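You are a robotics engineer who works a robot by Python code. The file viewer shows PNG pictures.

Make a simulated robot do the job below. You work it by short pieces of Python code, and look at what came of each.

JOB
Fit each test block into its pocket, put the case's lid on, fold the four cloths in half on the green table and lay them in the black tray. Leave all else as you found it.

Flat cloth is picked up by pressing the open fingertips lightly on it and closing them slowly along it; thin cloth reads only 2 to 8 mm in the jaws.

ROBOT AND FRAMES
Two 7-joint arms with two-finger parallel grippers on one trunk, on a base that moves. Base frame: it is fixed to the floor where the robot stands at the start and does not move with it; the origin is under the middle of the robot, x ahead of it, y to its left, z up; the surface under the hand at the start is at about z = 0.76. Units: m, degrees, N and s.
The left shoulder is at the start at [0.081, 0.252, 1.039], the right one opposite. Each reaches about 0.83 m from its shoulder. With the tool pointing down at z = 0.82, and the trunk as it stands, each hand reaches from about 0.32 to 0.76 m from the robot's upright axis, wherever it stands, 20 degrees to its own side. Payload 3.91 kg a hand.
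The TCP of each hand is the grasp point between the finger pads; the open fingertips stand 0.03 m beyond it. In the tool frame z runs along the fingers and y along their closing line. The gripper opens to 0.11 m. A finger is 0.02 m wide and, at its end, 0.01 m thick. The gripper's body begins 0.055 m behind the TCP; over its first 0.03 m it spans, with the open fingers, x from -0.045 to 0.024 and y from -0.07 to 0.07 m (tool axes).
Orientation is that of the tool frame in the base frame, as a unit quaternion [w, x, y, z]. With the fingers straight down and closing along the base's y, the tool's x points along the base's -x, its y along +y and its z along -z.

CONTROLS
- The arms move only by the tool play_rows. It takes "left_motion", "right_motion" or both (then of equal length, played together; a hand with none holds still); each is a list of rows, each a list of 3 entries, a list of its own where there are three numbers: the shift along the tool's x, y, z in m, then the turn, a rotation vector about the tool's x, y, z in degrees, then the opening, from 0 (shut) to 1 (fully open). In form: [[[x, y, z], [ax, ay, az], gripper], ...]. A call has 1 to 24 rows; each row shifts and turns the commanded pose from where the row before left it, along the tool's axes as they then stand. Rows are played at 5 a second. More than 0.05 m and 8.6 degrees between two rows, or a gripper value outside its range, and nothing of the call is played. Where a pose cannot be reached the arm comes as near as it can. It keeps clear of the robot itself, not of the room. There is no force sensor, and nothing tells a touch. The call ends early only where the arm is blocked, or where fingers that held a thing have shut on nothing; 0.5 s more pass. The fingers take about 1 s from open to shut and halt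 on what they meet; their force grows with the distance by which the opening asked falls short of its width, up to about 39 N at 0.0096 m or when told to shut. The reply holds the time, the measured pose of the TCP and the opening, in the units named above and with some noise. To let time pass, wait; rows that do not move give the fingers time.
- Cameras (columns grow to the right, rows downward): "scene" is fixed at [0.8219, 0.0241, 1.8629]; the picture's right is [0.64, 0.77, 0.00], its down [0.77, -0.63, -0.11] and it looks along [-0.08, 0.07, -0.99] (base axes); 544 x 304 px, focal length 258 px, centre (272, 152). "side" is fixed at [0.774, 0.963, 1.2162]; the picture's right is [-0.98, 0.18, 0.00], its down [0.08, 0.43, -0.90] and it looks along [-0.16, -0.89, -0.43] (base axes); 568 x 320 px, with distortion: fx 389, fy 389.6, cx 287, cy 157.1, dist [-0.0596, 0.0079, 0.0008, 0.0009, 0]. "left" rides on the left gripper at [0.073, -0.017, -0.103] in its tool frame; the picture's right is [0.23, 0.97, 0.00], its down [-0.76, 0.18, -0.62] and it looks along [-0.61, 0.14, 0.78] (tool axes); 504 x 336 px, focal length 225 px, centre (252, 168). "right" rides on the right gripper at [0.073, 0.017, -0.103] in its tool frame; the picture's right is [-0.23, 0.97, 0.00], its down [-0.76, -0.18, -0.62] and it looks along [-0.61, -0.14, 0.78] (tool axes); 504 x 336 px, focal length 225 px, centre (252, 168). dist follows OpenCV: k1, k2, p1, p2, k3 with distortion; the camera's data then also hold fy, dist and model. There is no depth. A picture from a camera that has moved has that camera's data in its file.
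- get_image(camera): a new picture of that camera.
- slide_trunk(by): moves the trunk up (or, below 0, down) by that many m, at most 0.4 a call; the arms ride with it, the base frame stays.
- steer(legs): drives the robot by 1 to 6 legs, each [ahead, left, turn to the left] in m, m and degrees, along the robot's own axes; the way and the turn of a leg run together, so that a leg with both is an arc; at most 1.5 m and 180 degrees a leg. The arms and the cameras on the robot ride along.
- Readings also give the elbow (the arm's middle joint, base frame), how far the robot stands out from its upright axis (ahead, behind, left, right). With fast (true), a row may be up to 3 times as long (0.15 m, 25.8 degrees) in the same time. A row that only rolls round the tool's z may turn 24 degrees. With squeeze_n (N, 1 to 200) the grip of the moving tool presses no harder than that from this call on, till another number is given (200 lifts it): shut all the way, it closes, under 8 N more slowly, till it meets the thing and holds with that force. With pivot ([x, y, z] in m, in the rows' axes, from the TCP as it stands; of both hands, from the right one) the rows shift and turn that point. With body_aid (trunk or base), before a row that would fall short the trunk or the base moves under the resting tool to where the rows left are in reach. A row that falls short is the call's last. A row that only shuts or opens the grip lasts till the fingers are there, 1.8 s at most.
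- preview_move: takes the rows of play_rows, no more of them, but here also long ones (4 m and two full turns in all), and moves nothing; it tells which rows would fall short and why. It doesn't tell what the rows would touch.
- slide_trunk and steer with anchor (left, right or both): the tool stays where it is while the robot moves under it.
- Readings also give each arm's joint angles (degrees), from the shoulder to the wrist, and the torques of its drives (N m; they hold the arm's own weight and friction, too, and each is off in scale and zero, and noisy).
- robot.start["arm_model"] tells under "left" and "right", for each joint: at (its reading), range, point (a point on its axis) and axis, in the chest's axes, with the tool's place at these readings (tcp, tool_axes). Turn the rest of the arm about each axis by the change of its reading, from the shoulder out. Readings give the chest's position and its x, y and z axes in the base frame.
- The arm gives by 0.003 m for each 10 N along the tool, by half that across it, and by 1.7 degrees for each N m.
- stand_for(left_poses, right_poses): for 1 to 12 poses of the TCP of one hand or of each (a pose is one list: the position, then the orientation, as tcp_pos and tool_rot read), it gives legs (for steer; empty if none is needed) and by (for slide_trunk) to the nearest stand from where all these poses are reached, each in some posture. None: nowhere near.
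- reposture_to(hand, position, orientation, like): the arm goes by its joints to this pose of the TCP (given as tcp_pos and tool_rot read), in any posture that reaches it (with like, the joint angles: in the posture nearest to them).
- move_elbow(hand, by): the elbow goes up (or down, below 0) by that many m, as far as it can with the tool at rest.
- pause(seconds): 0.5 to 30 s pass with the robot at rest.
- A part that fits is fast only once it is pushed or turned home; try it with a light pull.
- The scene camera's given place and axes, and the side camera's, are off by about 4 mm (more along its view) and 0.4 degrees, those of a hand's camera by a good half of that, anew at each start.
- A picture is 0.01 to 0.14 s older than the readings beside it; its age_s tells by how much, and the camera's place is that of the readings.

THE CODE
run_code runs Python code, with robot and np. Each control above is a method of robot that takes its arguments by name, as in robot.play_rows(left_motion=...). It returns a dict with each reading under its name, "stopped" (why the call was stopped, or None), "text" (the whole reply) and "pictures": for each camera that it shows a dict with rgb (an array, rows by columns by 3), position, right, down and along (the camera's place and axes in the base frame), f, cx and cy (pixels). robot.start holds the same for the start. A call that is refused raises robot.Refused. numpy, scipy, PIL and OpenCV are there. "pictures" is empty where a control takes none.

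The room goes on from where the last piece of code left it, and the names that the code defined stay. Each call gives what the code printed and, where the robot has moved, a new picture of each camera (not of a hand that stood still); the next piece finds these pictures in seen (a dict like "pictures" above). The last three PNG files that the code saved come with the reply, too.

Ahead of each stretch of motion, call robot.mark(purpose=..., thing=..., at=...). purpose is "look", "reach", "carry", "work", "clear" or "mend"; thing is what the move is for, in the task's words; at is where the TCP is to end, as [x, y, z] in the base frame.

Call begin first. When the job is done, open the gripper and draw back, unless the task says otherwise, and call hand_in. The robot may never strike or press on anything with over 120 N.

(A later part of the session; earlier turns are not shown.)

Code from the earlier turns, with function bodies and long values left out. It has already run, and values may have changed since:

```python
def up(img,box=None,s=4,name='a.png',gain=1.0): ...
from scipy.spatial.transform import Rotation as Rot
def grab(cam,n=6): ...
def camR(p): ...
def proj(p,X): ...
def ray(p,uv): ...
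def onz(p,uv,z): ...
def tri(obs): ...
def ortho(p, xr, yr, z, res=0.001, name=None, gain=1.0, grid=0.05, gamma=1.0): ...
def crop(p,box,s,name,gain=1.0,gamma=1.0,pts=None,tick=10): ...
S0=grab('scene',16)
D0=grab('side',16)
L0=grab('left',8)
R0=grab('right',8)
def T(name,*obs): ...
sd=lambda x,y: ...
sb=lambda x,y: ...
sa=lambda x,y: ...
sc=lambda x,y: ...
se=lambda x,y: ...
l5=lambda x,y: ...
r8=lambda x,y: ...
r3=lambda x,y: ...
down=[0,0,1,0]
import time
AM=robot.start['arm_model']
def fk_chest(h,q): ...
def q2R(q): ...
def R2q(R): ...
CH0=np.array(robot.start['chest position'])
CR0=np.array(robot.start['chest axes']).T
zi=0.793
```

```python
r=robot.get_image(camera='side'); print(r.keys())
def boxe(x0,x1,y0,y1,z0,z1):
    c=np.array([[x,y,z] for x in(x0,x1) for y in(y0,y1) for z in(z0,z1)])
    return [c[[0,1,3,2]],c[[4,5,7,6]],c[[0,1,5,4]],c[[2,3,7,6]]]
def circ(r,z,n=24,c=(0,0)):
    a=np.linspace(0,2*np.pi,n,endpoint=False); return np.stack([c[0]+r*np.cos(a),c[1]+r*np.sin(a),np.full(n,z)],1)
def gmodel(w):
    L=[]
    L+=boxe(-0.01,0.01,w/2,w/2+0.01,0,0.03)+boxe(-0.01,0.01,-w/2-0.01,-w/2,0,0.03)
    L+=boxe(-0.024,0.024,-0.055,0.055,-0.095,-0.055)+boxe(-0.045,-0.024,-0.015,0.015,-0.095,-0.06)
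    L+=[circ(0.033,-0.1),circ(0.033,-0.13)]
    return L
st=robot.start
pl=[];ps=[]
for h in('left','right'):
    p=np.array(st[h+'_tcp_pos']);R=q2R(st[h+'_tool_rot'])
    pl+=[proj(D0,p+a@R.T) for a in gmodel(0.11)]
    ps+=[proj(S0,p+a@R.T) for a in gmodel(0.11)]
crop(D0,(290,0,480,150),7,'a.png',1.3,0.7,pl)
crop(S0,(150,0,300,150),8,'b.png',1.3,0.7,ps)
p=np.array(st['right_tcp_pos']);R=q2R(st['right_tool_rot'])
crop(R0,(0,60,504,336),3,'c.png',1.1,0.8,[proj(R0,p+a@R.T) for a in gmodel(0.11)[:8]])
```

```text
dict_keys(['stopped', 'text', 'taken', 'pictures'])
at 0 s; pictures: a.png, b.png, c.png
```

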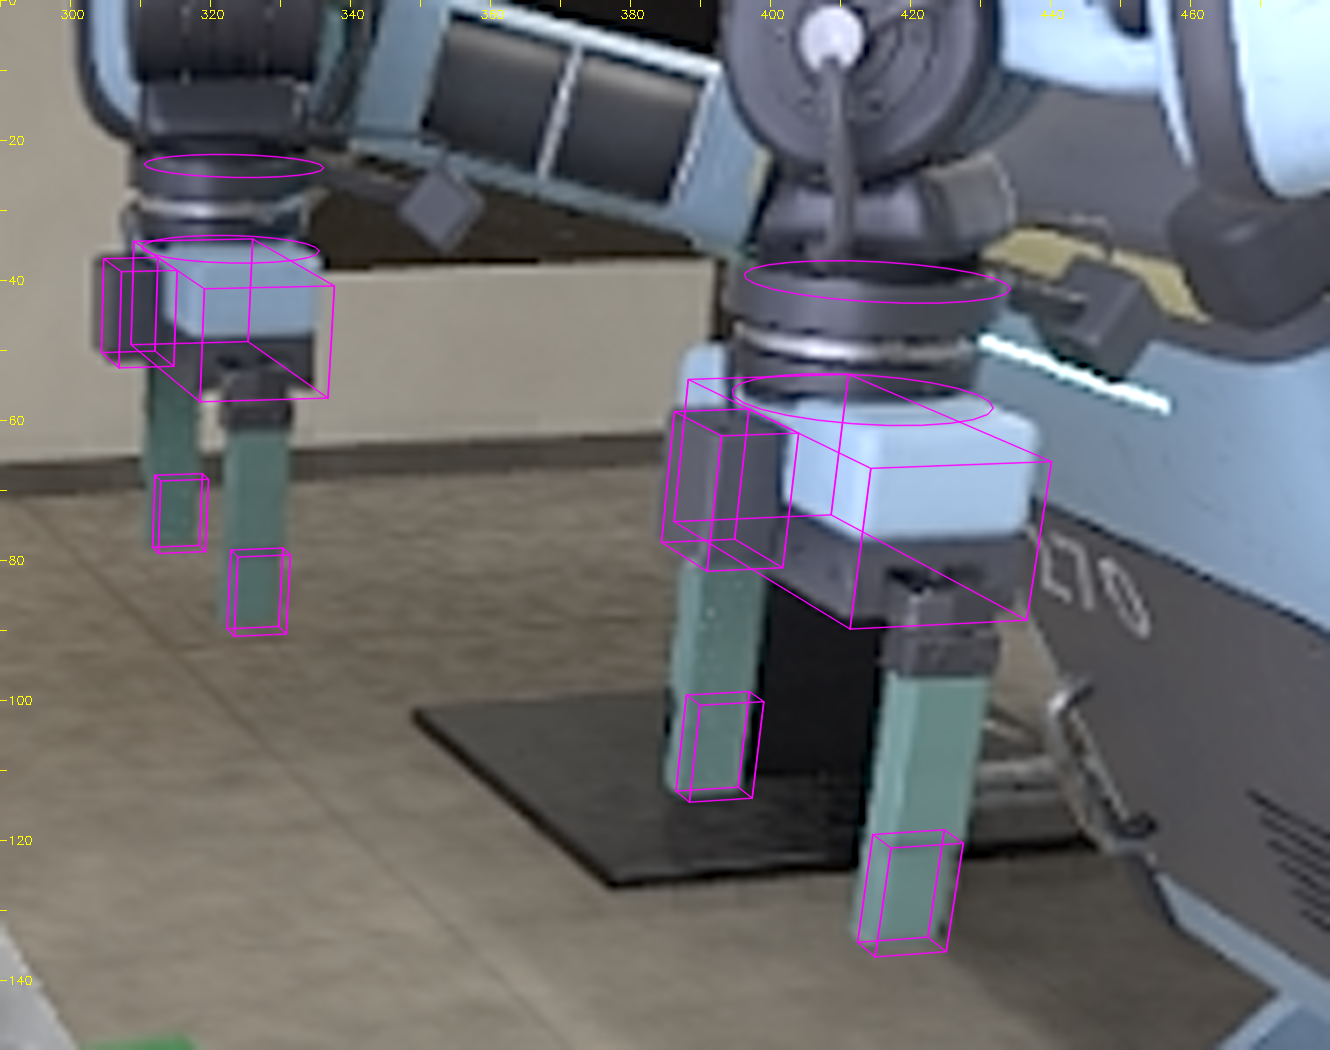

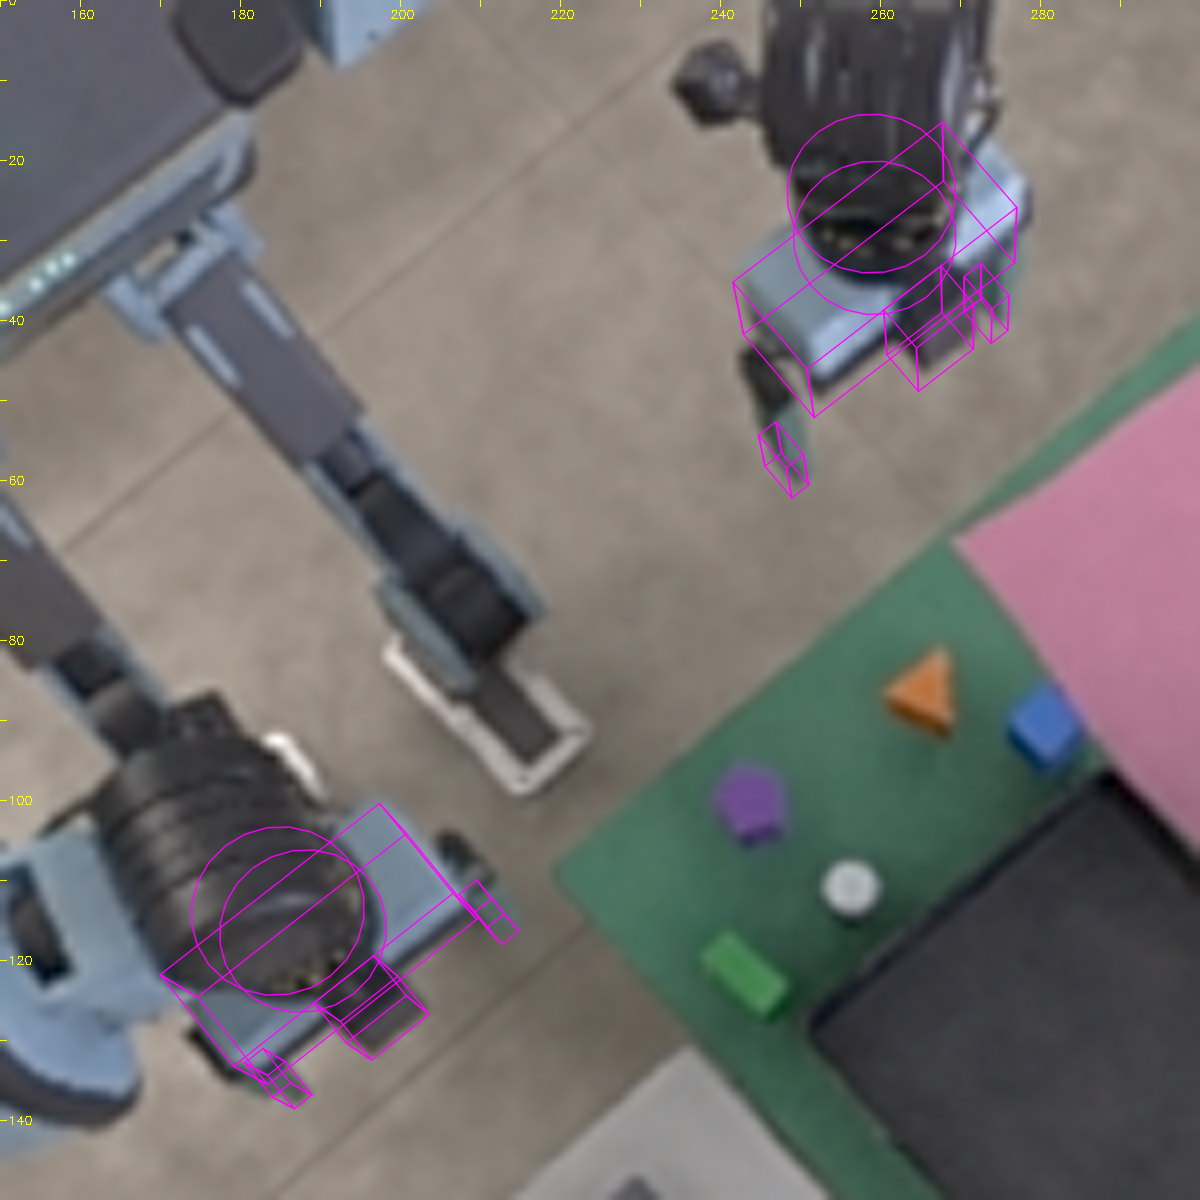

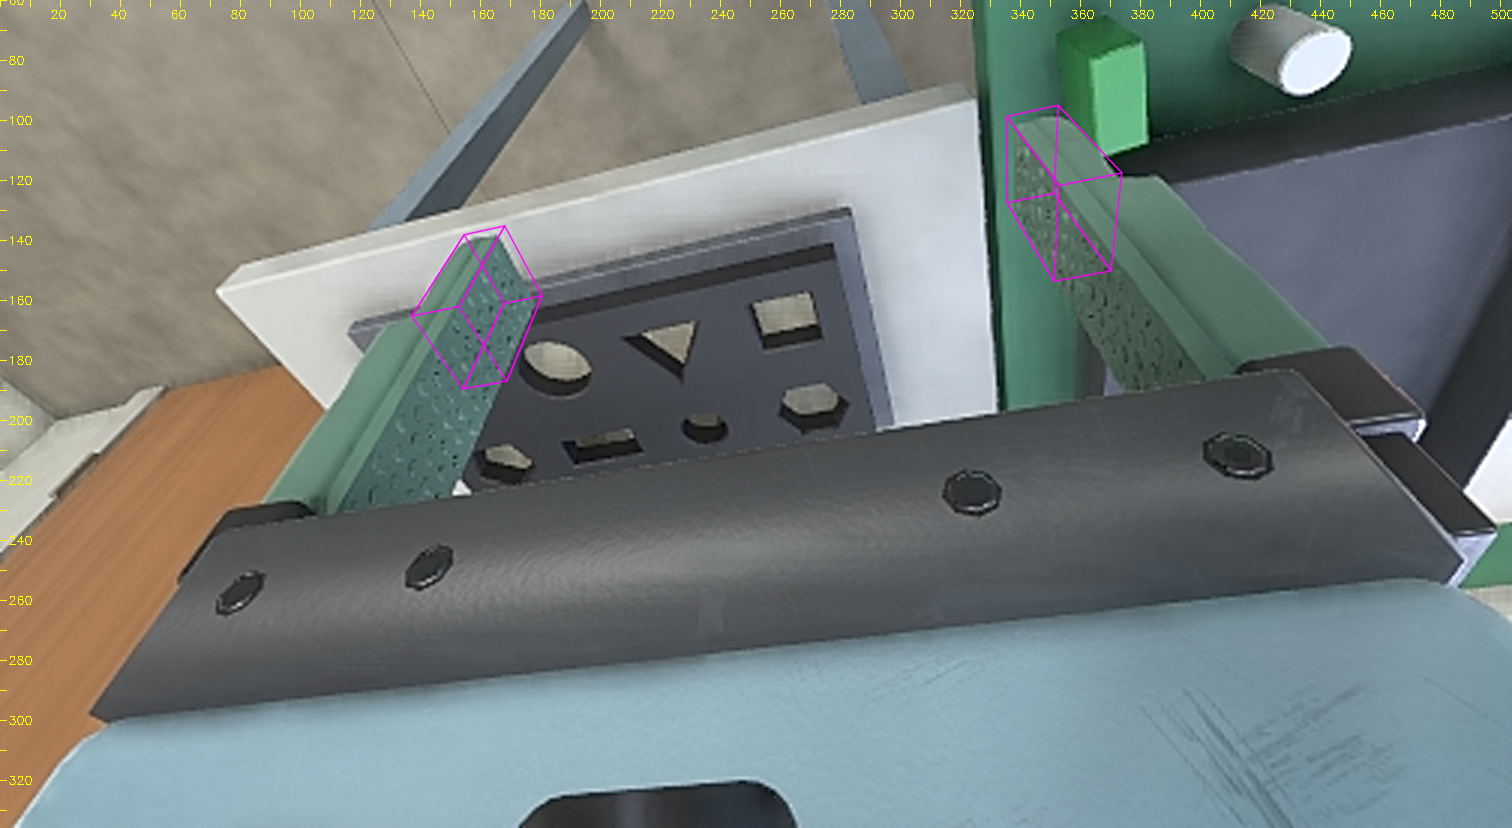

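```python
Rdown=np.diag([-1.,1,-1])
def RT(yaw=0,tilt=0,roll=0):
    return Rot.from_euler('z',yaw,degrees=True).as_matrix()@Rot.from_euler('y',-tilt,degrees=True).as_matrix()@Rot.from_euler('x',roll,degrees=True).as_matrix()@Rdown
def chest_at(x,y,hd=0,ch=None,cr=None):
    Rz=Rot.from_euler('z',hd,degrees=True).as_matrix()
    ch=np.array([0.0618,0,1.0504]) if ch is None else ch
    cr=CR0 if cr is None else cr
    return np.array([x,y,0])+Rz@ch, Rz@cr
def ik(h,p,R,chest,q0,iters=60,wmid=0.3):
    c,cr=chest; pc=cr.T@(np.array(p)-c); Rc=cr.T@R
    rng=np.array(AM[h]['range']); q=np.array(q0,float); mid=rng.mean(1); half=(rng[:,1]-rng[:,0])/2
    for it in range(iters):
        t,Rt,pts,axs=fk_chest(h,q)
        e=np.r_[pc-t,0.2*Rot.from_matrix(Rc@Rt.T).as_rotvec()]
        J=np.vstack([np.cross(axs,t-pts).T,0.2*axs.T])
        Jp=J.T@np.linalg.inv(J@J.T+1e-4*np.eye(6))
        u=(q-mid)/half
        g=-wmid*u**5*(it<iters-10)
        dq=Jp@e+(np.eye(7)-Jp@J)@g
        dq*=min(1,0.3/max(1e-9,np.abs(dq).max()))
        q=np.clip(q+np.degrees(dq),rng[:,0],rng[:,1])
    t,Rt,pts,axs=fk_chest(h,q)
    err=np.linalg.norm(pc-t)+0.2*np.linalg.norm(Rot.from_matrix(Rc@Rt.T).as_rotvec())
    marg=np.minimum(q-rng[:,0],rng[:,1]-q).min()
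    return q,err,marg,c+pts@cr.T
def gpts(w):
    L=[]
    def bx(x0,x1,y0,y1,z0,z1):
        g=np.meshgrid(np.linspace(x0,x1,5),np.linspace(y0,y1,7),np.linspace(z0,z1,9)); L.append(np.stack([a.ravel() for a in g],1))
    for s in(1,-1):
        bx(-0.011,0.011,s*w/2,s*(w/2+0.01),0,0.03); bx(-0.011,0.011,s*w/2,s*(w/2+0.016),-0.055,0)
    bx(-0.024,0.024,-0.056,0.056,-0.1,-0.055); bx(-0.046,-0.024,-0.016,0.016,-0.097,-0.058)
    for z in np.arange(-0.1,-0.15,-0.01): L.append(circ(0.036,z))
    for z in np.arange(-0.15,-0.24,-0.01): L.append(circ(0.055,z))
    bx(0.06,0.09,-0.03,0.03,-0.125,-0.09)
    return np.vstack(L)
def sill_clear(p,R,w):
    X=np.array(p)+gpts(w)@R.T
    xs=1.0087-0.0349*(X[:,1]+0.146)
    dx=xs-X[:,0]; dz=np.maximum(0.885-X[:,2],X[:,2]-0.92)
    d=np.where((dx>0)&(dz>0),np.hypot(dx,dz),np.maximum(dx,dz))
    return min(d.min(),(xs+0.05-X[:,0]).min())
def grasp_tcp(cx,cy,yaw,tilt,zlow=0.783):
    # lowest fingertip corner at zlow, pad centre (8mm from the tip) on the block's axis
    R=RT(yaw,tilt); t=np.radians(tilt)
    ztip=zlow+0.01*np.sin(t)
    c=np.array([cx,cy,ztip+0.007*np.cos(t)])
    return c-R[:,2]*0.023,R
for nm,c,w,yaws in [('red',(0.961,0.283),0.06,[0,20]),('hex',(0.96,0.197),0.055,[0,30,-30]),('rh',(0.957,0.117),0.045,[0,45,60,-60])]:
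    for yaw in yaws:
        print(nm,yaw,[ (t,round(min(sill_clear(grasp_tcp(*c,yaw,t)[0]+[0,0,dz],RT(yaw,t),w) for dz in (0,)),3), round(min(sill_clear(grasp_tcp(*c,yaw,t)[0]+[0,0,dz],RT(yaw,t),w) for dz in (0.02,0.04,0.06)),3)) for t in (0,15,25,35,45)])
```

```text
red 0 [(0, np.float64(-0.014), np.float64(-0.014)), (15, np.float64(0.009), np.float64(0.009)), (25, np.float64(0.025), np.float64(0.025)), (35, np.float64(0.041), np.float64(0.032)), (45, np.float64(0.057), np.float64(0.032))]
red 20 [(0, np.float64(-0.015), np.float64(-0.016)), (15, np.float64(0.006), np.float64(0.005)), (25, np.float64(0.021), np.float64(0.019)), (35, np.float64(0.036), np.float64(0.023)), (45, np.float64(0.051), np.float64(0.025))]
hex 0 [(0, np.float64(-0.01), np.float64(-0.01)), (15, np.float64(0.013), np.float64(0.013)), (25, np.float64(0.029), np.float64(0.029)), (35, np.float64(0.045), np.float64(0.036)), (45, np.float64(0.061), np.float64(0.035))]
hex 30 [(0, np.float64(-0.011), np.float64(-0.011)), (15, np.float64(0.009), np.float64(0.008)), (25, np.float64(0.023), np.float64(0.017)), (35, np.float64(0.035), np.float64(0.021)), (45, np.float64(0.048), np.float64(0.024))]
hex -30 [(0, np.float64(-0.013), np.float64(-0.013)), (15, np.float64(0.007), np.float64(0.004)), (25, np.float64(0.019), np.float64(0.015)), (35, np.float64(0.031), np.float64(0.018)), (45, np.float64(0.043), np.float64(0.022))]
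rh 0 [(0, np.float64(-0.004), np.float64(-0.004)), (15, np.float64(0.019), np.float64(0.018)), (25, np.float64(0.035), np.float64(0.035)), (35, np.float64(0.051), np.float64(0.04)), (45, np.float64(0.067), np.float64(0.039))]
rh 45 [(0, np.float64(-0.013), np.float64(-0.013)), (15, np.float64(0.004), np.float64(0.002)), (25, np.float64(0.015), np.float64(0.013)), (35, np.float64(0.026), np.float64(0.02)), (45, np.float64(0.037), np.float64(0.023))]
rh 60 [(0, np.float64(-0.017), np.float64(-0.015)), (15, np.float64(-0.004), np.float64(-0.007)), (25, np.float64(0.003), np.float64(0.001)), (35, np.float64(0.012), np.float64(0.008)), (45, np.float64(0.022), np.float64(0.015))]
rh -60 [(0, np.float64(-0.017), np.float64(-0.015)), (15, np.float64(-0.006), np.float64(-0.008)), (25, np.float64(0.001), np.float64(-0.002)), (35, np.float64(0.009), np.float64(0.005)), (45, np.float64(0.018), np.float64(0.011))]
at 0 s; pictures: none, as the robot has not moved
```

```python
def ony(p,uv,y):
    d=ray(p,uv); return p['position']+d*(y-p['position'][1])/d[1]
print('knee L',[ony(D0,(453,260),y) for y in(0.16,0.18)], ony(D0,(280+595/4,985/4),0.09))
print('knee R',[ony(D0,(416,217),y) for y in(-0.06,-0.08)])
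print('knee scene',[onz(S0,(150+x/8,y/8),0.44) for x,y in[(470,690),(545,610),(495,655)]])
print('torso low corner',ony(D0,(280+915/4,650/4),0.17),ony(D0,(280+800/4,365/4),0.17),ony(D0,(280+830/4,150/4),0.2))
POCK=dict(blue=(0.640,-0.071),orange=(0.643,-0.137),red=(0.645,-0.202),teal=(0.647,-0.267),yellow=(0.706,-0.069),white=(0.709,-0.134),green=(0.711,-0.200),purple=(0.713,-0.265))
BLK=dict(blue=(0.553,0.293),orange=(0.499,0.255),red=(0.961,0.283),teal=(0.957,0.117),yellow=(0.96,0.197),white=(0.556,0.157),green=(0.555,0.082),purple=(0.487,0.15))
qs={h:np.array(robot.start[h+'_joint angles']) for h in('left','right')}
def ev(h,nm,yaw,tilt,st,yaw2=None):
    ch=chest_at(*st)
    p,R=grasp_tcp(*BLK[nm],yaw,tilt); q,e,m,pts=ik(h,p,R,ch,qs[h])
    p2,R2=grasp_tcp(*POCK[nm],yaw if yaw2 is None else yaw2,tilt,0.797); q2,e2,m2,pts2=ik(h,p2,R2,ch,q)
    return e,m,q,e2,m2,q2
for st in [(0.24,0.1,0),(0.24,0.2,0),(0.28,0.3,0),(0.28,0.3,-15),(0.24,0.0,0),(0.24,-0.1,0)]:
    print('stand',st)
    for h,nm,yaw,tilt in [('right','red',10,30),('right','yellow',30,35),('right','teal',60,45),('right','teal',-60,45),('left','red',-10,30),('left','yellow',-30,35),('left','teal',-60,45)]:
        e,m,q,e2,m2,q2=ev(h,nm,yaw,tilt,st)
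        print('  ',h,nm,yaw,'pick e%.3f m%.0f'%(e,m),q.round(0),'place e%.3f m%.0f'%(e2,m2),q2.round(0))
```

```text
knee L [array([0.1233, 0.16  , 0.4375]), array([0.1395, 0.18  , 0.4569])] [0.1663 0.09   0.4411]
knee R [array([ 0.1351, -0.06  ,  0.4461]), array([ 0.1226, -0.08  ,  0.4311])]
knee scene [array([0.1797, 0.087 , 0.44  ]), array([0.1673, 0.1652, 0.44  ]), array([0.1708, 0.1168, 0.44  ])]
torso low corner [0.0313 0.17   0.7614] [0.166  0.17   0.9622] [0.1978 0.2    1.0918]
stand (0.24, 0.1, 0)
   right red 10 pick e0.057 m0 [ 119.  -23. -101.   27. -108.   58. -130.] place e0.040 m0 [  98.   85.  -76.  144. -126.   69. -121.]
   right yellow 30 pick e0.000 m17 [ 120.   -6.  -98.   46. -104.   50. -150.] place e0.000 m6 [ 110.   60.  -88.  138. -129.   66. -126.]
   right teal 60 pick e0.108 m0 [ 109.   14.  -79.   59.  -90.   46. -172.] place e0.209 m0 [ 154.  104. -130.  123.  -68.   52. -172.]
   right teal -60 pick e0.190 m0 [ 115.  -23. -110.    2. -121.   88.  -79.] place e0.901 m0 [ 170.  -23.  -76.    2.  -88.  115. -172.]
   left red -10 pick e0.055 m0 [-51. 147.  70.  76.  78. -51.  45.] place e0.742 m0 [ -59.  147.   83.  119.   66. -110.  144.]
   left yellow -30 pick e0.114 m0 [-55. 147.  75.  76.  79. -44.  28.] place e0.414 m0 [-60. 147.  83. 118.  48. -86.  93.]
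   left teal -60 pick e0.177 m0 [-60. 147.  79.  67. 110. -34. -25.] place e0.666 m0 [-66. 147.  83. 120.  35. -84.  83.]
stand (0.24, 0.2, 0)
   right red 10 pick e0.000 m10 [ 120.  -13.  -98.   36. -108.   61. -134.] place e0.000 m5 [  82.  103.  -64.  139. -114.   49. -142.]
   right yellow 30 pick e0.000 m24 [ 121.   12. -100.   65. -105.   49. -148.] place e0.000 m8 [ 104.   78.  -81.  136. -119.   55. -146.]
   right teal 60 pick e0.136 m0 [ 104.   26.  -70.   65.  -90.   52. -172.] place e0.297 m0 [ 170.  114. -138.  106.  -68.   74. -172.]
   right teal -60 pick e0.002 m0 [ 116.  -23. -108.   11. -121.   85.  -81.] place e0.920 m0 [ 170.   20.   38.    2.   29.  115. -130.]
   left red -10 pick e0.197 m0 [-57. 147.  79.  75.  68. -60.  54.] place e0.917 m0 [ -59.  147.   84.  114.   72. -113.  157.]
   left yellow -30 pick e0.263 m0 [-59. 147.  81.  75.  68. -51.  39.] place e0.599 m0 [-60. 147.  84. 115.  49. -94. 103.]
   left teal -60 pick e0.318 m0 [-61. 147.  81.  69.  94. -34.  -6.] place e0.870 m0 [-66. 147.  83. 120.  36. -99.  95.]
stand (0.28, 0.3, 0)
   right red 10 pick e0.000 m35 [ 123.   12.  -99.   74. -115.   64. -119.] place e0.001 m0 [  76.  119.  -69.  130.  -92.   30. -172.]
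   right yellow 30 pick e0.000 m26 [ 122.   31.  -99.   86. -110.   49. -146.] place e0.000 m3 [  76.  100.  -59.  134. -103.   39. -169.]
   right teal 60 pick e0.150 m0 [  95.   40.  -59.   78.  -89.   57. -172.] place e0.371 m0 [ 170.  120. -129.   93.  -74.   92. -172.]
   right teal -60 pick e0.000 m23 [ 127.    9. -114.   67. -117.   92.  -58.] place e0.000 m7 [  77.  104.  -68.  137. -146.   79.  -69.]
   left red -10 pick e0.305 m0 [-58. 147.  82.  83.  61. -69.  69.] place e1.071 m0 [ -59.  147.   84.  113.   81. -114.  172.]
   left yellow -30 pick e0.378 m0 [-60. 147.  83.  83.  59. -59.  57.] place e0.810 m0 [ -61.  147.   83.  119.   54. -108.  125.]
   left teal -60 pick e0.420 m0 [-62. 147.  82.  78.  71. -37.  22.] place e1.126 m0 [ -66.  147.   78.  126.   45. -115.  135.]
stand (0.28, 0.3, -15)
   right red 10 pick e0.000 m8 [ 120.  -15.  -98.   46. -108.   59. -137.] place e0.000 m4 [  98.   88.  -73.  122. -101.   54. -168.]
   right yellow 30 pick e0.000 m10 [ 120.    5.  -98.   63. -100.   47. -162.] place e0.000 m2 [ 112.   71.  -87.  124. -103.   50. -170.]
   right teal 60 pick e0.195 m0 [ 102.   12.  -62.   53.  -89.   62. -172.] place e0.279 m0 [  55.   51.    8.   82.  -87.  104. -172.]
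   right teal -60 pick e0.000 m2 [ 119.  -21. -108.   29. -123.   85.  -78.] place e0.000 m17 [ 108.   76.  -89.  127. -146.   89.  -79.]
   left red -10 pick e0.046 m0 [-50. 147.  70.  91.  65. -63.  76.] place e0.902 m0 [ -58.  147.   84.  104.   73. -111.  155.]
   left yellow -30 pick e0.124 m0 [-55. 147.  76.  87.  61. -56.  61.] place e0.608 m0 [-60. 147.  83. 110.  52. -98. 112.]
   left teal -60 pick e0.173 m0 [-59. 147.  78.  79.  73. -33.  24.] place e0.874 m0 [-64. 147.  84. 111.  37. -99. 100.]
stand (0.24, 0.0, 0)
   right red 10 pick e0.179 m0 [ 118.  -23. -104.   27. -111.   55. -121.] place e0.054 m0 [ 112.   61.  -91.  144. -131.   84. -100.]
   right yellow 30 pick e0.171 m0 [ 115.  -23.  -94.    6.  -98.   49. -168.] place e0.429 m0 [ 138.  -23.  -91.    2.  -96.   71. -172.]
   right teal 60 pick e0.106 m0 [ 111.   -2.  -81.   43.  -90.   44. -172.] place e0.121 m0 [  98.   92.  -82.  135.  -83.   35. -172.]
   right teal -60 pick e0.322 m0 [ 116.  -23. -112.    2. -118.   92.  -74.] place e0.851 m0 [ 170.  -23.  -77.    2.  -85.  115. -172.]
   left red -10 pick e0.000 m5 [-45. 142.  59.  75.  89. -43.  32.] place e0.563 m0 [ -59.  147.   83.  123.   61. -105.  131.]
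   left yellow -30 pick e0.000 m1 [-48. 146.  63.  76.  94. -36.  14.] place e0.225 m0 [-60. 147.  82. 122.  48. -79.  84.]
   left teal -60 pick e0.040 m0 [-59. 147.  76.  66. 124. -37. -42.] place e0.477 m0 [-65. 147.  83. 121.  36. -73.  75.]
stand (0.24, -0.1, 0)
   right red 10 pick e0.523 m0 [ 114.  -23. -103.    2. -109.   62. -128.] place e0.544 m0 [ 142.  -23. -100.    2. -106.   79. -172.]
   right yellow 30 pick e0.270 m3 [ 115.  -20. -101.   19. -105.   51. -148.] place e0.000 m22 [ 123.   19. -100.  122. -131.   74.  -99.]
   right teal 60 pick e0.165 m0 [ 111.  -22.  -79.   17.  -87.   41. -172.] place e0.000 m3 [ 111.   75.  -96.  141. -115.   37. -168.]
   right teal -60 pick e0.451 m0 [ 117.  -23. -113.    2. -116.   97.  -69.] place e0.833 m0 [ 170.  -23.  -75.    2.  -80.  115. -172.]
   left red -10 pick e0.000 m11 [-44. 136.  55.  69. 102. -40.  13.] place e0.380 m0 [ -58.  147.   83.  128.   58. -100.  120.]
   left yellow -30 pick e0.000 m10 [-47. 137.  60.  73. 109. -35.  -7.] place e0.040 m0 [-50. 147.  72. 130.  49. -67.  82.]
   left teal -60 pick e0.000 m6 [-59. 141.  77.  62. 133. -44. -57.] place e0.454 m0 [-42. 147.  68. 139. 164.  68. -95.]
at 0 s; pictures: none, as the robot has not moved
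```

```python
def rv(a,t):
    K=np.array([[0,-a[2],a[1]],[a[2],0,-a[0]],[-a[1],a[0],0]]); return np.eye(3)+np.sin(t)*K+(1-np.cos(t))*K@K
def cr3(a,b): return np.array([a[1]*b[2]-a[2]*b[1],a[2]*b[0]-a[0]*b[2],a[0]*b[1]-a[1]*b[0]])
def sp1(a,u,v):
    u=u-a*(a@u); v=v-a*(a@v); return np.arctan2(a@cr3(u,v),u@v)
def dec3(a1,a2,a3,R):
    u=a3; v=R@a3; c=a1@a2
    al=(c*(a2@u)-a1@v)/(c*c-1); be=(c*(a1@v)-a2@u)/(c*c-1); n=cr3(a1,a2)
    g2=(1-al*al-be*be-2*al*be*c)/(n@n)
    if g2<0: return []
    out=[]
    for s in(1,-1):
        z=al*a1+be*a2+s*np.sqrt(g2)*n
        t2=sp1(a2,u,z); t1=sp1(a1,z,v)
        R3=(rv(a1,t1)@rv(a2,t2)).T@R; w=cr3(a3,a2); t3=sp1(a3,w,R3@w)
        out.append((t1,t2,t3))
    return out
ARM={}
for h in AM:
    m=AM[h]; A=np.array(m['axis']); A/=np.linalg.norm(A,axis=1)[:,None]; Pp=np.array(m['point'])
    S_=Pp[1]; W_=Pp[5]; E_=Pp[3]; q4=np.arange(2,144.01,0.25)
    Ws=np.array([E_+rv(A[3],np.radians(q-m['at'][3]))@(W_-E_) for q in q4]); 
    ARM[h]=dict(A=A,S=S_,W=W_,E=E_,q4=q4,Ws=Ws,d=np.linalg.norm(Ws-S_,axis=1),R0=np.array(m['tool_axes']).T,wt=np.array(m['tool_axes'])@(W_-np.array(m['tcp'])),at=np.array(m['at']),rng=np.array(m['range']))
    print(h,ARM[h]['d'].max(),ARM[h]['d'].min(),ARM[h]['wt'])
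def iks(h,p,R,chest,step=10):
    a=ARM[h]; c,cr=chest; Rc=cr.T@R; W=cr.T@(np.array(p)-c)+Rc@a['wt']; v=W-a['S']; d=np.linalg.norm(v)
    i0=a['d'].argmax()
    if d>a['d'].max() or d<a['d'].min(): return []
    i=i0+np.abs(a['d'][i0:]-d).argmin(); q4=a['q4'][i]; u=a['Ws'][i]-a['S']; u/=np.linalg.norm(u); v/=d
    n=cr3(u,v); R0=rv(n/np.linalg.norm(n),np.arctan2(np.linalg.norm(n),u@v))
    R4=rv(a['A'][3],np.radians(q4-a['at'][3])); out=[]
    for ph in np.radians(np.arange(0,360,step)):
        R3=rv(v,ph)@R0; el=c+cr@(a['S']+R3@(a['E']-a['S']))
        for s in dec3(*a['A'][:3],R3):
            qa=(a['at'][:3]+np.degrees(s)+180)%360-180
            if (qa<a['rng'][:3,0]).any() or (qa>a['rng'][:3,1]).any(): continue
            for w in dec3(*a['A'][4:],(R3@R4).T@Rc@a['R0'].T):
                q=np.r_[qa,q4,(a['at'][4:]+np.degrees(w)+180)%360-180]
                mg=np.minimum(q-a['rng'][:,0],a['rng'][:,1]-q).min()
                if mg>0: out.append((mg,q,el))
    return out
def best(h,p,R,chest,branch=None,zmin=0.93):
    o=[s for s in iks(h,p,R,chest) if s[2][2]>zmin and (branch is None or np.sign(s[1][5])==branch)]
    return max(o,key=lambda s:s[0]) if o else (0,np.zeros(7),np.zeros(3))
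print(best('right',robot.start['right_tcp_pos'],Rdown,chest_at(0,0)))
jobs=[('red',0,30,0),('yellow',30,35,30),('yellow',-30,35,-30),('teal',60,45,60),('teal',-60,45,-60)]
for st in [(0.24,0.1,0),(0.24,0.2,0),(0.28,0.3,0),(0.3,0.3,-15),(0.26,0.3,-10),(0.24,0.2,-10)]:
    print('stand',st)
    for nm,yaw,tilt,y2 in jobs:
        ch=chest_at(*st)
        b=best('right',*grasp_tcp(*BLK[nm],yaw,tilt),ch,1); b2=best('right',*grasp_tcp(*POCK[nm],y2,tilt,0.797),ch,1)
        print('  ',nm,yaw,'pick m%.0f'%b[0],b[1].round(0),'place m%.0f'%b2[0],b2[1].round(0),b2[2].round(2))
    b=best('right',(0.893,-0.193,0.845),RT(-85,0),ch,1);b2=best('right',(0.68,-0.168,0.86),RT(-88,0),ch,1)
    print('   lid','pick m%.0f'%b[0],b[1].round(0),'place m%.0f'%b2[0],b2[1].round(0))
```

```text
left 0.6428962298841172 0.2560101374367469 [-0.   -0.   -0.19]
right 0.6427771309122609 0.25594635263550514 [ 0.    0.   -0.19]
(np.float64(25.670375936454093), array([144.3296,  20.3054, -97.0234,  95.    , 109.3805, -88.7713,  73.2946]), array([ 0.3813, -0.3395,  1.1501]))
stand (0.24, 0.1, 0)
   red 0 pick m0 [0. 0. 0. 0. 0. 0. 0.] place m0 [0. 0. 0. 0. 0. 0. 0.] [0. 0. 0.]
   yellow 30 pick m17 [ 117.   -6.  -93.   46. -109.   52. -151.] place m6 [ 127.   59. -107.  138. -129.   59. -119.] [ 0.52 -0.42  1.04]
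   yellow -30 pick m0 [0. 0. 0. 0. 0. 0. 0.] place m13 [ 125.   33. -103.  131. -125.  102.  -52.] [ 0.61 -0.31  1.04]
   teal 60 pick m26 [ 129.   10. -121.   58.  -40.   27.  141.] place m22 [ 130.  101. -111.  122.  -62.   47.  124.] [ 0.28 -0.48  1.02]
   teal -60 pick m0 [0. 0. 0. 0. 0. 0. 0.] place m2 [ 128.   60. -114.  142. -132.  112.  -39.] [ 0.51 -0.43  1.04]
   lid pick m35 [ 134.   33. -112.   64.  -75.   80.  -67.] place m22 [128.  60. -93. 122. -88.  90. -30.]
stand (0.24, 0.2, 0)
   red 0 pick m5 [ 118.  -18.  -92.   28. -116.   65. -127.] place m3 [ 111.   99.  -89.  141. -121.   60. -129.] [ 0.3  -0.39  1.04]
   yellow 30 pick m26 [ 133.    7. -121.   65.  -88.   36. -146.] place m8 [ 131.   78. -110.  136. -119.   50. -142.] [ 0.42 -0.37  1.04]
   yellow -30 pick m12 [ 117.  -11.  -93.   39. -128.   80.  -94.] place m7 [ 127.   54. -106.  137. -130.   94.  -64.] [ 0.54 -0.3   1.04]
   teal 60 pick m34 [ 126.   25. -113.   65.  -48.   32.  137.] place m38 [-15.  70.  47. 106. -63.  69. 113.] [ 0.26 -0.37  0.96]
   teal -60 pick m0 [0. 0. 0. 0. 0. 0. 0.] place m4 [ 141.   81. -127.  140. -142.   99.  -58.] [ 0.4  -0.38  1.05]
   lid pick m33 [ 133.   40. -111.   57.  -76.   82.  -80.] place m26 [ -2. 121.  24. 118. -74.  65. -51.]
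stand (0.28, 0.3, 0)
   red 0 pick m32 [ 119.    9.  -94.   72. -120.   72. -111.] place m11 [ -54.   64.   79.  133. -107.   55. -159.] [ 0.24 -0.26  1.03]
   yellow 30 pick m31 [ 133.   28. -116.   86. -102.   39. -141.] place m10 [155. -11. 130. 134. 109.  75.  28.] [0.65 0.09 1.2 ]
   yellow -30 pick m34 [ 124.   12. -104.   76. -121.   81.  -80.] place m0 [0. 0. 0. 0. 0. 0. 0.] [0. 0. 0.]
   teal 60 pick m35 [ 121.   43. -103.   78.  -58.   37.  137.] place m42 [104. 105. -90.  88. -36.  68.  84.] [ 0.3  -0.28  1.06]
   teal -60 pick m25 [ 131.    6. -122.   67. -110.   88.  -56.] place m7 [ 110.  103.  -96.  137. -147.   83.  -75.] [ 0.31 -0.28  1.05]
   lid pick m33 [ 135.   51. -112.   59.  -77.   82.  -89.] place m27 [ 25. 112.  -5. 117. -76.  68. -67.]
stand (0.3, 0.3, -15)
   red 0 pick m9 [ 114.  -14.  -87.   53. -125.   71. -124.] place m16 [ -35.   89.   60.  128. -109.   56. -153.] [ 0.25 -0.29  1.03]
   yellow 30 pick m17 [ 129.    6. -113.   70.  -92.   38. -155.] place m15 [  -5.  132.   12.  127. -105.   11. -149.] [ 0.41 -0.24  1.2 ]
   yellow -30 pick m13 [ 113.  -10.  -87.   57. -136.   84.  -96.] place m8 [ 127.   56. -106.  136. -133.   84.  -80.] [ 0.45 -0.27  1.04]
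   teal 60 pick m42 [ 120.   19. -102.   62.  -52.   42.  129.] place m45 [115.  84. -95.  85. -43.  70.  92.] [ 0.29 -0.3   1.03]
   teal -60 pick m9 [ 111.  -14.  -86.   44. -147.   96.  -78.] place m14 [ 126.   78. -109.  130. -145.   87.  -75.] [ 0.32 -0.3   1.03]
   lid pick m31 [ 129.   23. -108.   37.  -75.   84.  -98.] place m28 [-38. 116.  69. 109. -84.  83. -64.]
stand (0.26, 0.3, -10)
   red 0 pick m11 [ 118.  -12.  -93.   44. -116.   65. -127.] place m18 [ -38.   86.   63.  126. -109.   57. -153.] [ 0.25 -0.29  1.03]
   yellow 30 pick m12 [ 128.    9. -112.   64.  -88.   39. -160.] place m14 [  -4.  130.    9.  124.  -96.   11. -158.] [ 0.4  -0.24  1.19]
   yellow -30 pick m16 [ 118.   -7.  -94.   50. -128.   78.  -97.] place m12 [ 126.   60. -104.  132. -133.   84.  -82.] [ 0.44 -0.26  1.04]
   teal 60 pick m44 [114.  21. -90.  54. -61.  49. 128.] place m49 [-17.  97.  31.  82. -34.  66.  87.] [ 0.3  -0.3   1.06]
   teal -60 pick m9 [ 115.  -14.  -92.   32. -139.   89.  -80.] place m16 [ 122.   81. -105.  128. -144.   87.  -76.] [ 0.32 -0.3   1.03]
   lid pick m12 [ 122.   18.  -84.   14.  -96.   90. -109.] place m30 [-23. 117.  49. 105. -78.  76. -67.]
stand (0.24, 0.2, -10)
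   red 0 pick m0 [0. 0. 0. 0. 0. 0. 0.] place m10 [ 130.   80. -107.  134. -120.   62. -128.] [ 0.3  -0.39  1.04]
   yellow 30 pick m7 [ 121.   -8. -102.   43.  -93.   46. -165.] place m17 [ 124.   61. -102.  127. -116.   50. -145.] [ 0.41 -0.37  1.04]
   yellow -30 pick m0 [0. 0. 0. 0. 0. 0. 0.] place m16 [ 125.   40. -102.  128. -130.   92.  -69.] [ 0.51 -0.3   1.04]
   teal 60 pick m29 [115.   6. -90.  43. -63.  47. 133.] place m44 [ 67.  84. -43. 100. -55.  60. 111.] [ 0.27 -0.39  1.  ]
   teal -60 pick m0 [0. 0. 0. 0. 0. 0. 0.] place m12 [ 125.   65. -108.  132. -140.  100.  -61.] [ 0.39 -0.37  1.03]
   lid pick m28 [ 130.   15. -117.   30.  -64.   83.  -93.] place m30 [ 140.   55. -109.  109.  -83.   82.  -50.]
at 0 s; pictures: none, as the robot has not moved
```

```python
import itertools
def marg(h,nm,yaw,tilt,ch,y2=None):
    br=1 if h=='right' else -1
    b=best(h,*grasp_tcp(*BLK[nm],yaw,tilt),ch,br,0.97)
    if b[0]==0: return 0,0
    b2=best(h,*grasp_tcp(*POCK[nm],yaw if y2 is None else y2,tilt,0.797),ch,br,0.97)
    return round(b[0]),round(b2[0])
t0=time.time()
res=[]
for h,xs,ys,hs in [('right',(0.22,0.25,0.28,0.31),(0.2,0.27,0.34),(0,-8,-16)),('left',(0.22,0.26,0.3),(-0.25,-0.15,-0.05),(0,-10,-20))]:
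  for st in itertools.product(xs,ys,hs):
    ch=chest_at(*st)
    a=marg(h,'red',0 if h=='right' else -10,30,ch)
    if min(a)==0: continue
    b=max([marg(h,'yellow',y,35,ch)+(y,) for y in(30,-30)],key=lambda t:min(t[:2]))
    c=marg(h,'teal',-60,45,ch)
    res.append((min(min(a),min(b[:2]),min(c)),h,st,a,b,c))
res.sort(key=lambda t:-t[0])
for r in res[:24]: print(r)
print(time.time()-t0)
```

```text
(24, 'left', (0.22, -0.15, 0), (53, 25), (47, 26, 30), (46, 24))
(22, 'left', (0.22, -0.05, -10), (54, 22), (39, 25, 30), (49, 31))
(20, 'left', (0.22, -0.05, -20), (56, 26), (37, 20, 30), (53, 22))
(19, 'left', (0.26, -0.05, -10), (53, 19), (36, 21, 30), (54, 26))
(18, 'left', (0.26, -0.15, 0), (55, 20), (45, 20, 30), (41, 18))
(17, 'right', (0.25, 0.34, 0), (35, 22), (17, 19, 30), (26, 17))
(15, 'left', (0.22, -0.15, -10), (59, 16), (44, 17, 30), (43, 15))
(14, 'right', (0.22, 0.27, 0), (18, 15), (15, 17, 30), (16, 14))
(14, 'right', (0.25, 0.34, -8), (20, 18), (24, 14, -30), (19, 22))
(14, 'right', (0.28, 0.34, -8), (25, 20), (16, 14, 30), (24, 17))
(14, 'left', (0.3, -0.05, -10), (43, 15), (34, 14, 30), (48, 22))
(13, 'right', (0.22, 0.34, 0), (31, 23), (35, 13, -30), (29, 22))
(13, 'right', (0.28, 0.34, 0), (39, 18), (26, 15, 30), (24, 13))
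(13, 'left', (0.22, -0.05, 0), (55, 13), (58, 24, -30), (53, 22))
(13, 'left', (0.26, -0.05, -20), (45, 23), (34, 13, 30), (50, 18))
(12, 'right', (0.31, 0.34, -8), (29, 17), (25, 15, 30), (25, 12))
(12, 'left', (0.3, -0.15, 0), (54, 15), (42, 14, 30), (45, 12))
(11, 'left', (0.26, -0.05, 0), (54, 11), (40, 17, 30), (58, 20))
(10, 'right', (0.31, 0.34, -16), (16, 19), (15, 10, 30), (16, 18))
(10, 'left', (0.22, -0.25, 0), (26, 10), (53, 16, 30), (20, 12))
(9, 'right', (0.28, 0.27, -8), (13, 10), (24, 12, 30), (14, 9))
(9, 'right', (0.28, 0.34, -16), (10, 19), (15, 15, -30), (9, 22))
(9, 'right', (0.31, 0.34, 0), (41, 15), (30, 10, 30), (22, 9))
(9, 'left', (0.26, -0.15, -10), (60, 12), (42, 11, 30), (46, 9))
2.0906689167022705
at 0 s; pictures: none, as the robot has not moved
```

```python
res=[]
for st in itertools.product((0.1,0.13,0.16,0.19),(-0.3,-0.25,-0.2,-0.15),(0,)):
    ch=chest_at(*st)
    o=[marg('left','blue',0,0,ch,2),marg('left','orange',30,0,ch),marg('left','orange',-30,0,ch),marg('left','white',0,0,ch),marg('left','green',5,0,ch,-88),marg('left','green',5,0,ch,92),marg('left','purple',0,0,ch,-16)]
    print(st,o)
for st in [(0.22,-0.15,0),(0.22,-0.2,0),(0.24,-0.2,0)]:
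  ch=chest_at(*st); print(st)
  for nm,yaw,tilt in [('red',0,30),('yellow',30,35),('yellow',-30,35),('teal',-60,45),('teal',60,45)]:
    b=best('left',*grasp_tcp(*BLK[nm],yaw,tilt),ch,-1,0.97); b2=best('left',*grasp_tcp(*POCK[nm],yaw,tilt,0.797),ch,-1,0.97)
    print('  ',nm,yaw,'pick m%.0f'%b[0],b[1].round(0),b[2].round(2),'place m%.0f'%b2[0],b2[1].round(0),b2[2].round(2))
  for h,br in(('left',-1),('right',1)):
    for yw in(-88,92):
      b=best(h,(0.893,-0.193,0.845),RT(yw+3,0),ch,br);b2=best(h,(0.68,-0.168,0.86),RT(yw,0),ch,br)
      print('   lid',h,yw,'pick m%.0f'%b[0],b[1].round(0),'place m%.0f'%b2[0],b2[1].round(0))
ortho(L0,(0.45,0.6),(0.04,0.33),0.799,0.00025,'a.png',1.3,0.02,0.8)
ortho(S0,(0.9,1.0),(0.07,0.33),0.799,0.00025,'b.png',1.5,0.02,0.8)
```

```text
(0.1, -0.3, 0) [(41, 34), (40, 35), (40, 35), (38, 35), (30, 35), (30, 28), (23, 30)]
(0.1, -0.25, 0) [(42, 35), (32, 36), (32, 36), (32, 35), (27, 33), (27, 27), (18, 22)]
(0.1, -0.2, 0) [(39, 36), (26, 37), (26, 37), (29, 34), (26, 25), (26, 25), (14, 12)]
(0.1, -0.15, 0) [(35, 36), (20, 34), (20, 34), (26, 28), (25, 16), (25, 16), (12, 0)]
(0.13, -0.3, 0) [(42, 35), (35, 36), (35, 36), (31, 34), (24, 35), (24, 24), (18, 34)]
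(0.13, -0.25, 0) [(43, 36), (27, 37), (27, 37), (26, 35), (21, 35), (21, 23), (12, 26)]
(0.13, -0.2, 0) [(35, 37), (20, 37), (20, 37), (22, 35), (19, 29), (19, 22), (8, 17)]
(0.13, -0.15, 0) [(29, 37), (15, 36), (15, 36), (20, 31), (19, 20), (19, 19), (6, 5)]
(0.16, -0.3, 0) [(43, 31), (30, 34), (30, 34), (26, 35), (18, 36), (18, 19), (13, 36)]
(0.16, -0.25, 0) [(37, 32), (22, 37), (22, 37), (20, 36), (14, 36), (14, 17), (7, 29)]
(0.16, -0.2, 0) [(30, 35), (15, 37), (15, 37), (16, 36), (13, 31), (13, 17), (3, 21)]
(0.16, -0.15, 0) [(23, 37), (10, 37), (10, 37), (14, 34), (13, 24), (13, 17), (0, 0)]
(0.19, -0.3, 0) [(41, 24), (26, 27), (26, 27), (20, 36), (12, 37), (12, 14), (8, 37)]
(0.19, -0.25, 0) [(32, 26), (18, 30), (18, 30), (14, 37), (9, 37), (9, 16), (2, 31)]
(0.19, -0.2, 0) [(24, 28), (11, 35), (11, 35), (10, 37), (7, 33), (7, 15), (0, 0)]
(0.19, -0.15, 0) [(18, 32), (4, 36), (4, 36), (8, 36), (7, 26), (7, 15), (0, 0)]
(0.22, -0.15, 0)
   red 0 pick m55 [110.  45. -75.  58.  72. -60.  14.] [0.55 0.32 0.99] place m24 [ 133.    1. -106.  116.   65.  -85.  119.] [0.63 0.08 1.09]
   yellow 30 pick m47 [119.  36. -96.  69.  56. -68.  72.] [0.58 0.28 1.02] place m26 [ 139.   13. -115.  117.   68.  -89.  136.] [0.62 0.15 1.11]
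   yellow -30 pick m59 [109.  44. -76.  61.  89. -55. -17.] [0.55 0.31 0.98] place m14 [ 149.   30. -130.  130.   48.  -47.   89.] [0.58 0.25 1.15]
   teal -60 pick m46 [108.  36. -75.  48. 115. -60. -61.] [0.58 0.28 0.97] place m24 [ 143.    6. -122.  120.   34.  -37.   91.] [0.62 0.11 1.13]
   teal 60 pick m30 [ 122.   13. -108.   52.   56.  -85.  107.] [0.63 0.15 1.02] place m0 [0. 0. 0. 0. 0. 0. 0.] [0. 0. 0.]
   lid left -88 pick m0 [0. 0. 0. 0. 0. 0. 0.] place m32 [ 138.    9. -105.   98.  103.  -76.   -3.]
   lid left 92 pick m0 [0. 0. 0. 0. 0. 0. 0.] place m7 [ 163.   -5. -134.   98.  137.  -49.  159.]
   lid right -88 pick m20 [123.  -3. -89.  34. -91.  90. -58.] place m34 [ 136.   16. -102.  102.  -80.   79.   -8.]
   lid right 92 pick m20 [123.  -3. -89.  34. -91.  90. 122.] place m9 [ 157.    7. -127.  102.  -58.   56.  163.]
(0.22, -0.2, 0)
   red 0 pick m48 [109.  46. -72.  50.  75. -60.   4.] [0.55 0.27 0.99] place m20 [ 149.    3. -119.  124.   69.  -69.  127.] [0.61 0.04 1.17]
   yellow 30 pick m50 [118.  41. -93.  67.  57. -65.  66.] [0.57 0.25 1.01] place m20 [ 147.   17. -124.  124.   68.  -80.  138.] [0.6  0.13 1.15]
   yellow -30 pick m52 [108.  45. -72.  54.  93. -57. -27.] [0.55 0.27 0.98] place m11 [ 152.   39. -135.  133.   47.  -44.   83.] [0.55 0.25 1.15]
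   teal -60 pick m38 [108.  37. -72.  40. 117. -65. -69.] [0.57 0.23 0.97] place m17 [ 143.   15. -125.  127.   30.  -36.   90.] [0.61 0.11 1.13]
   teal 60 pick m32 [ 122.   19. -107.   56.   54.  -83.  105.] [0.62 0.13 1.02] place m0 [0. 0. 0. 0. 0. 0. 0.] [0. 0. 0.]
   lid left -88 pick m0 [0. 0. 0. 0. 0. 0. 0.] place m32 [ 138.   18. -105.  104.  101.  -77.   -5.]
   lid left 92 pick m0 [0. 0. 0. 0. 0. 0. 0.] place m7 [ 159.    8. -129.  104.  123.  -54.  165.]
   lid right -88 pick m0 [0. 0. 0. 0. 0. 0. 0.] place m31 [ 135.    8. -102.   95.  -79.   79.   -7.]
   lid right 92 pick m0 [0. 0. 0. 0. 0. 0. 0.] place m9 [ 161.   -5. -131.   95.  -46.   52.  158.]
(0.24, -0.2, 0)
   red 0 pick m55 [115.  51. -85.  59.  82. -55.   9.] [0.55 0.29 1.01] place m17 [ 149.    2. -118.  127.   69.  -71.  130.] [0.63 0.04 1.17]
   yellow 30 pick m49 [119.  44. -94.  74.  56. -66.  70.] [0.58 0.26 1.01] place m17 [ 147.   17. -124.  127.   68.  -82.  142.] [0.62 0.13 1.15]
   yellow -30 pick m59 [107.  50. -72.  62.  91. -56. -23.] [0.55 0.29 0.98] place m8 [ 153.   39. -135.  136.   45.  -46.   87.] [0.56 0.25 1.15]
   teal -60 pick m38 [112.  43. -84.  51. 126. -59. -67.] [0.58 0.26 0.99] place m14 [ 143.   14. -124.  130.   28.  -40.   93.] [0.63 0.11 1.14]
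   teal 60 pick m30 [ 124.   23. -109.   64.   54.  -85.  109.] [0.64 0.15 1.03] place m0 [0. 0. 0. 0. 0. 0. 0.] [0. 0. 0.]
   lid left -88 pick m18 [125.  -5. -94.  38.  94. -88. -42.] place m31 [ 139.   18. -105.  108.  101.  -76.   -1.]
   lid left 92 pick m18 [125.  -5. -94.  38.  94. -88. 138.] place m4 [ 166.    3. -135.  108.  132.  -46.  162.]
   lid right -88 pick m15 [123.  -8. -90.  34. -90.  90. -53.] place m31 [ 136.    8. -102.  100.  -79.   79.   -3.]
   lid right 92 pick m15 [123.  -8. -90.  34. -90.  90. 127.] place m8 [ 162.   -5. -130.  100.  -47.   50.  161.]
at 0 s; pictures: a.png, b.png
```

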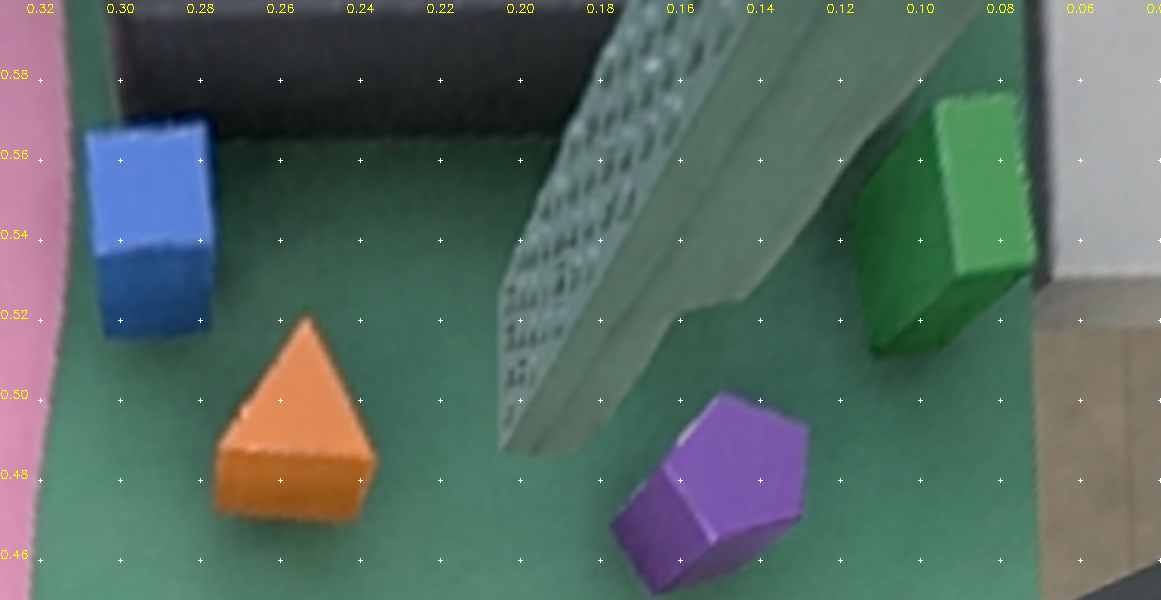

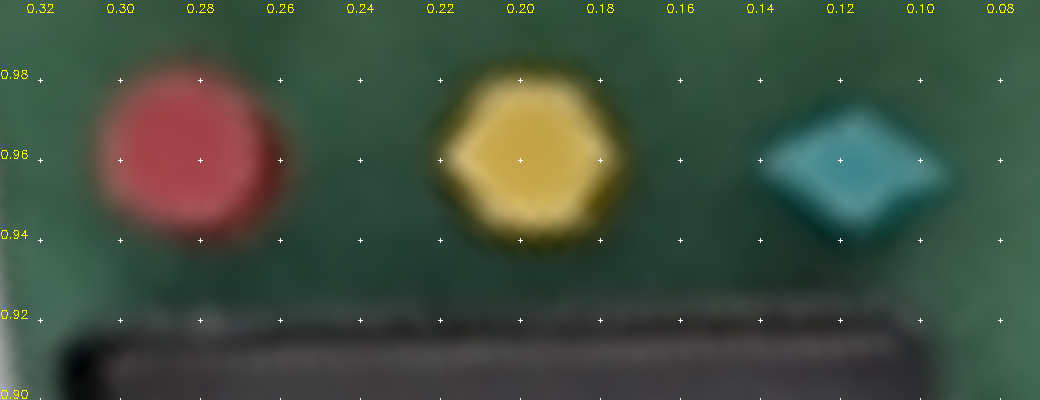

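```python
ps=[robot.get_image(camera='left')['pictures']['left'] for i in range(8)]
for p in ps[:4]: print(p['position'],p['right'],p['down'],p['along'],p['age_s'])
print(np.std([p['position'] for p in ps],0),np.std([p['along'] for p in ps],0), np.std([p['rgb'].astype(float) for p in ps],0).mean())
for h,C in(('left',L0),('right',R0)):
    p=np.array(robot.start[h+'_tcp_pos']);R=q2R(robot.start[h+'_tool_rot'])
    C=robot.start['pictures'][h]
    print(h,R.T@(C['position']-p)); print(camR(C)@R)
r=robot.preview_move(left_motion=[[[0,0,0.02],[0,0,0],0.5]]); print(r)
```

```text
[0.3479 0.2852 1.0806] [-0.2215  0.9751 -0.0004] [0.765 0.174 0.62 ] [ 0.6047  0.137  -0.7846] 0.029
[0.3479 0.2852 1.0806] [-0.2215  0.9751 -0.0004] [0.765 0.174 0.62 ] [ 0.6047  0.137  -0.7846] 0.029
[0.3479 0.2852 1.0806] [-0.2215  0.9751 -0.0004] [0.765 0.174 0.62 ] [ 0.6047  0.137  -0.7846] 0.029
[0.3479 0.2852 1.0806] [-0.2215  0.9751 -0.0004] [0.765 0.174 0.62 ] [ 0.6047  0.137  -0.7846] 0.029
[0. 0. 0.] [0. 0. 0.] 4.872328658397655
left [ 0.074  -0.0177 -0.1044]
[[ 0.2273  0.9738 -0.0002]
 [-0.7603  0.1774 -0.625 ]
 [-0.6086  0.1422  0.7807]]
right [ 0.0727  0.0177 -0.1025]
[[-0.2295  0.9733 -0.0011]
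 [-0.76   -0.1799 -0.6246]
 [-0.6081 -0.1425  0.781 ]]
{'stopped': None, 'text': 'every row is in reach', 'every row is in reach': '', 'pictures': {}}
at 0 s; pictures: scene, side
```

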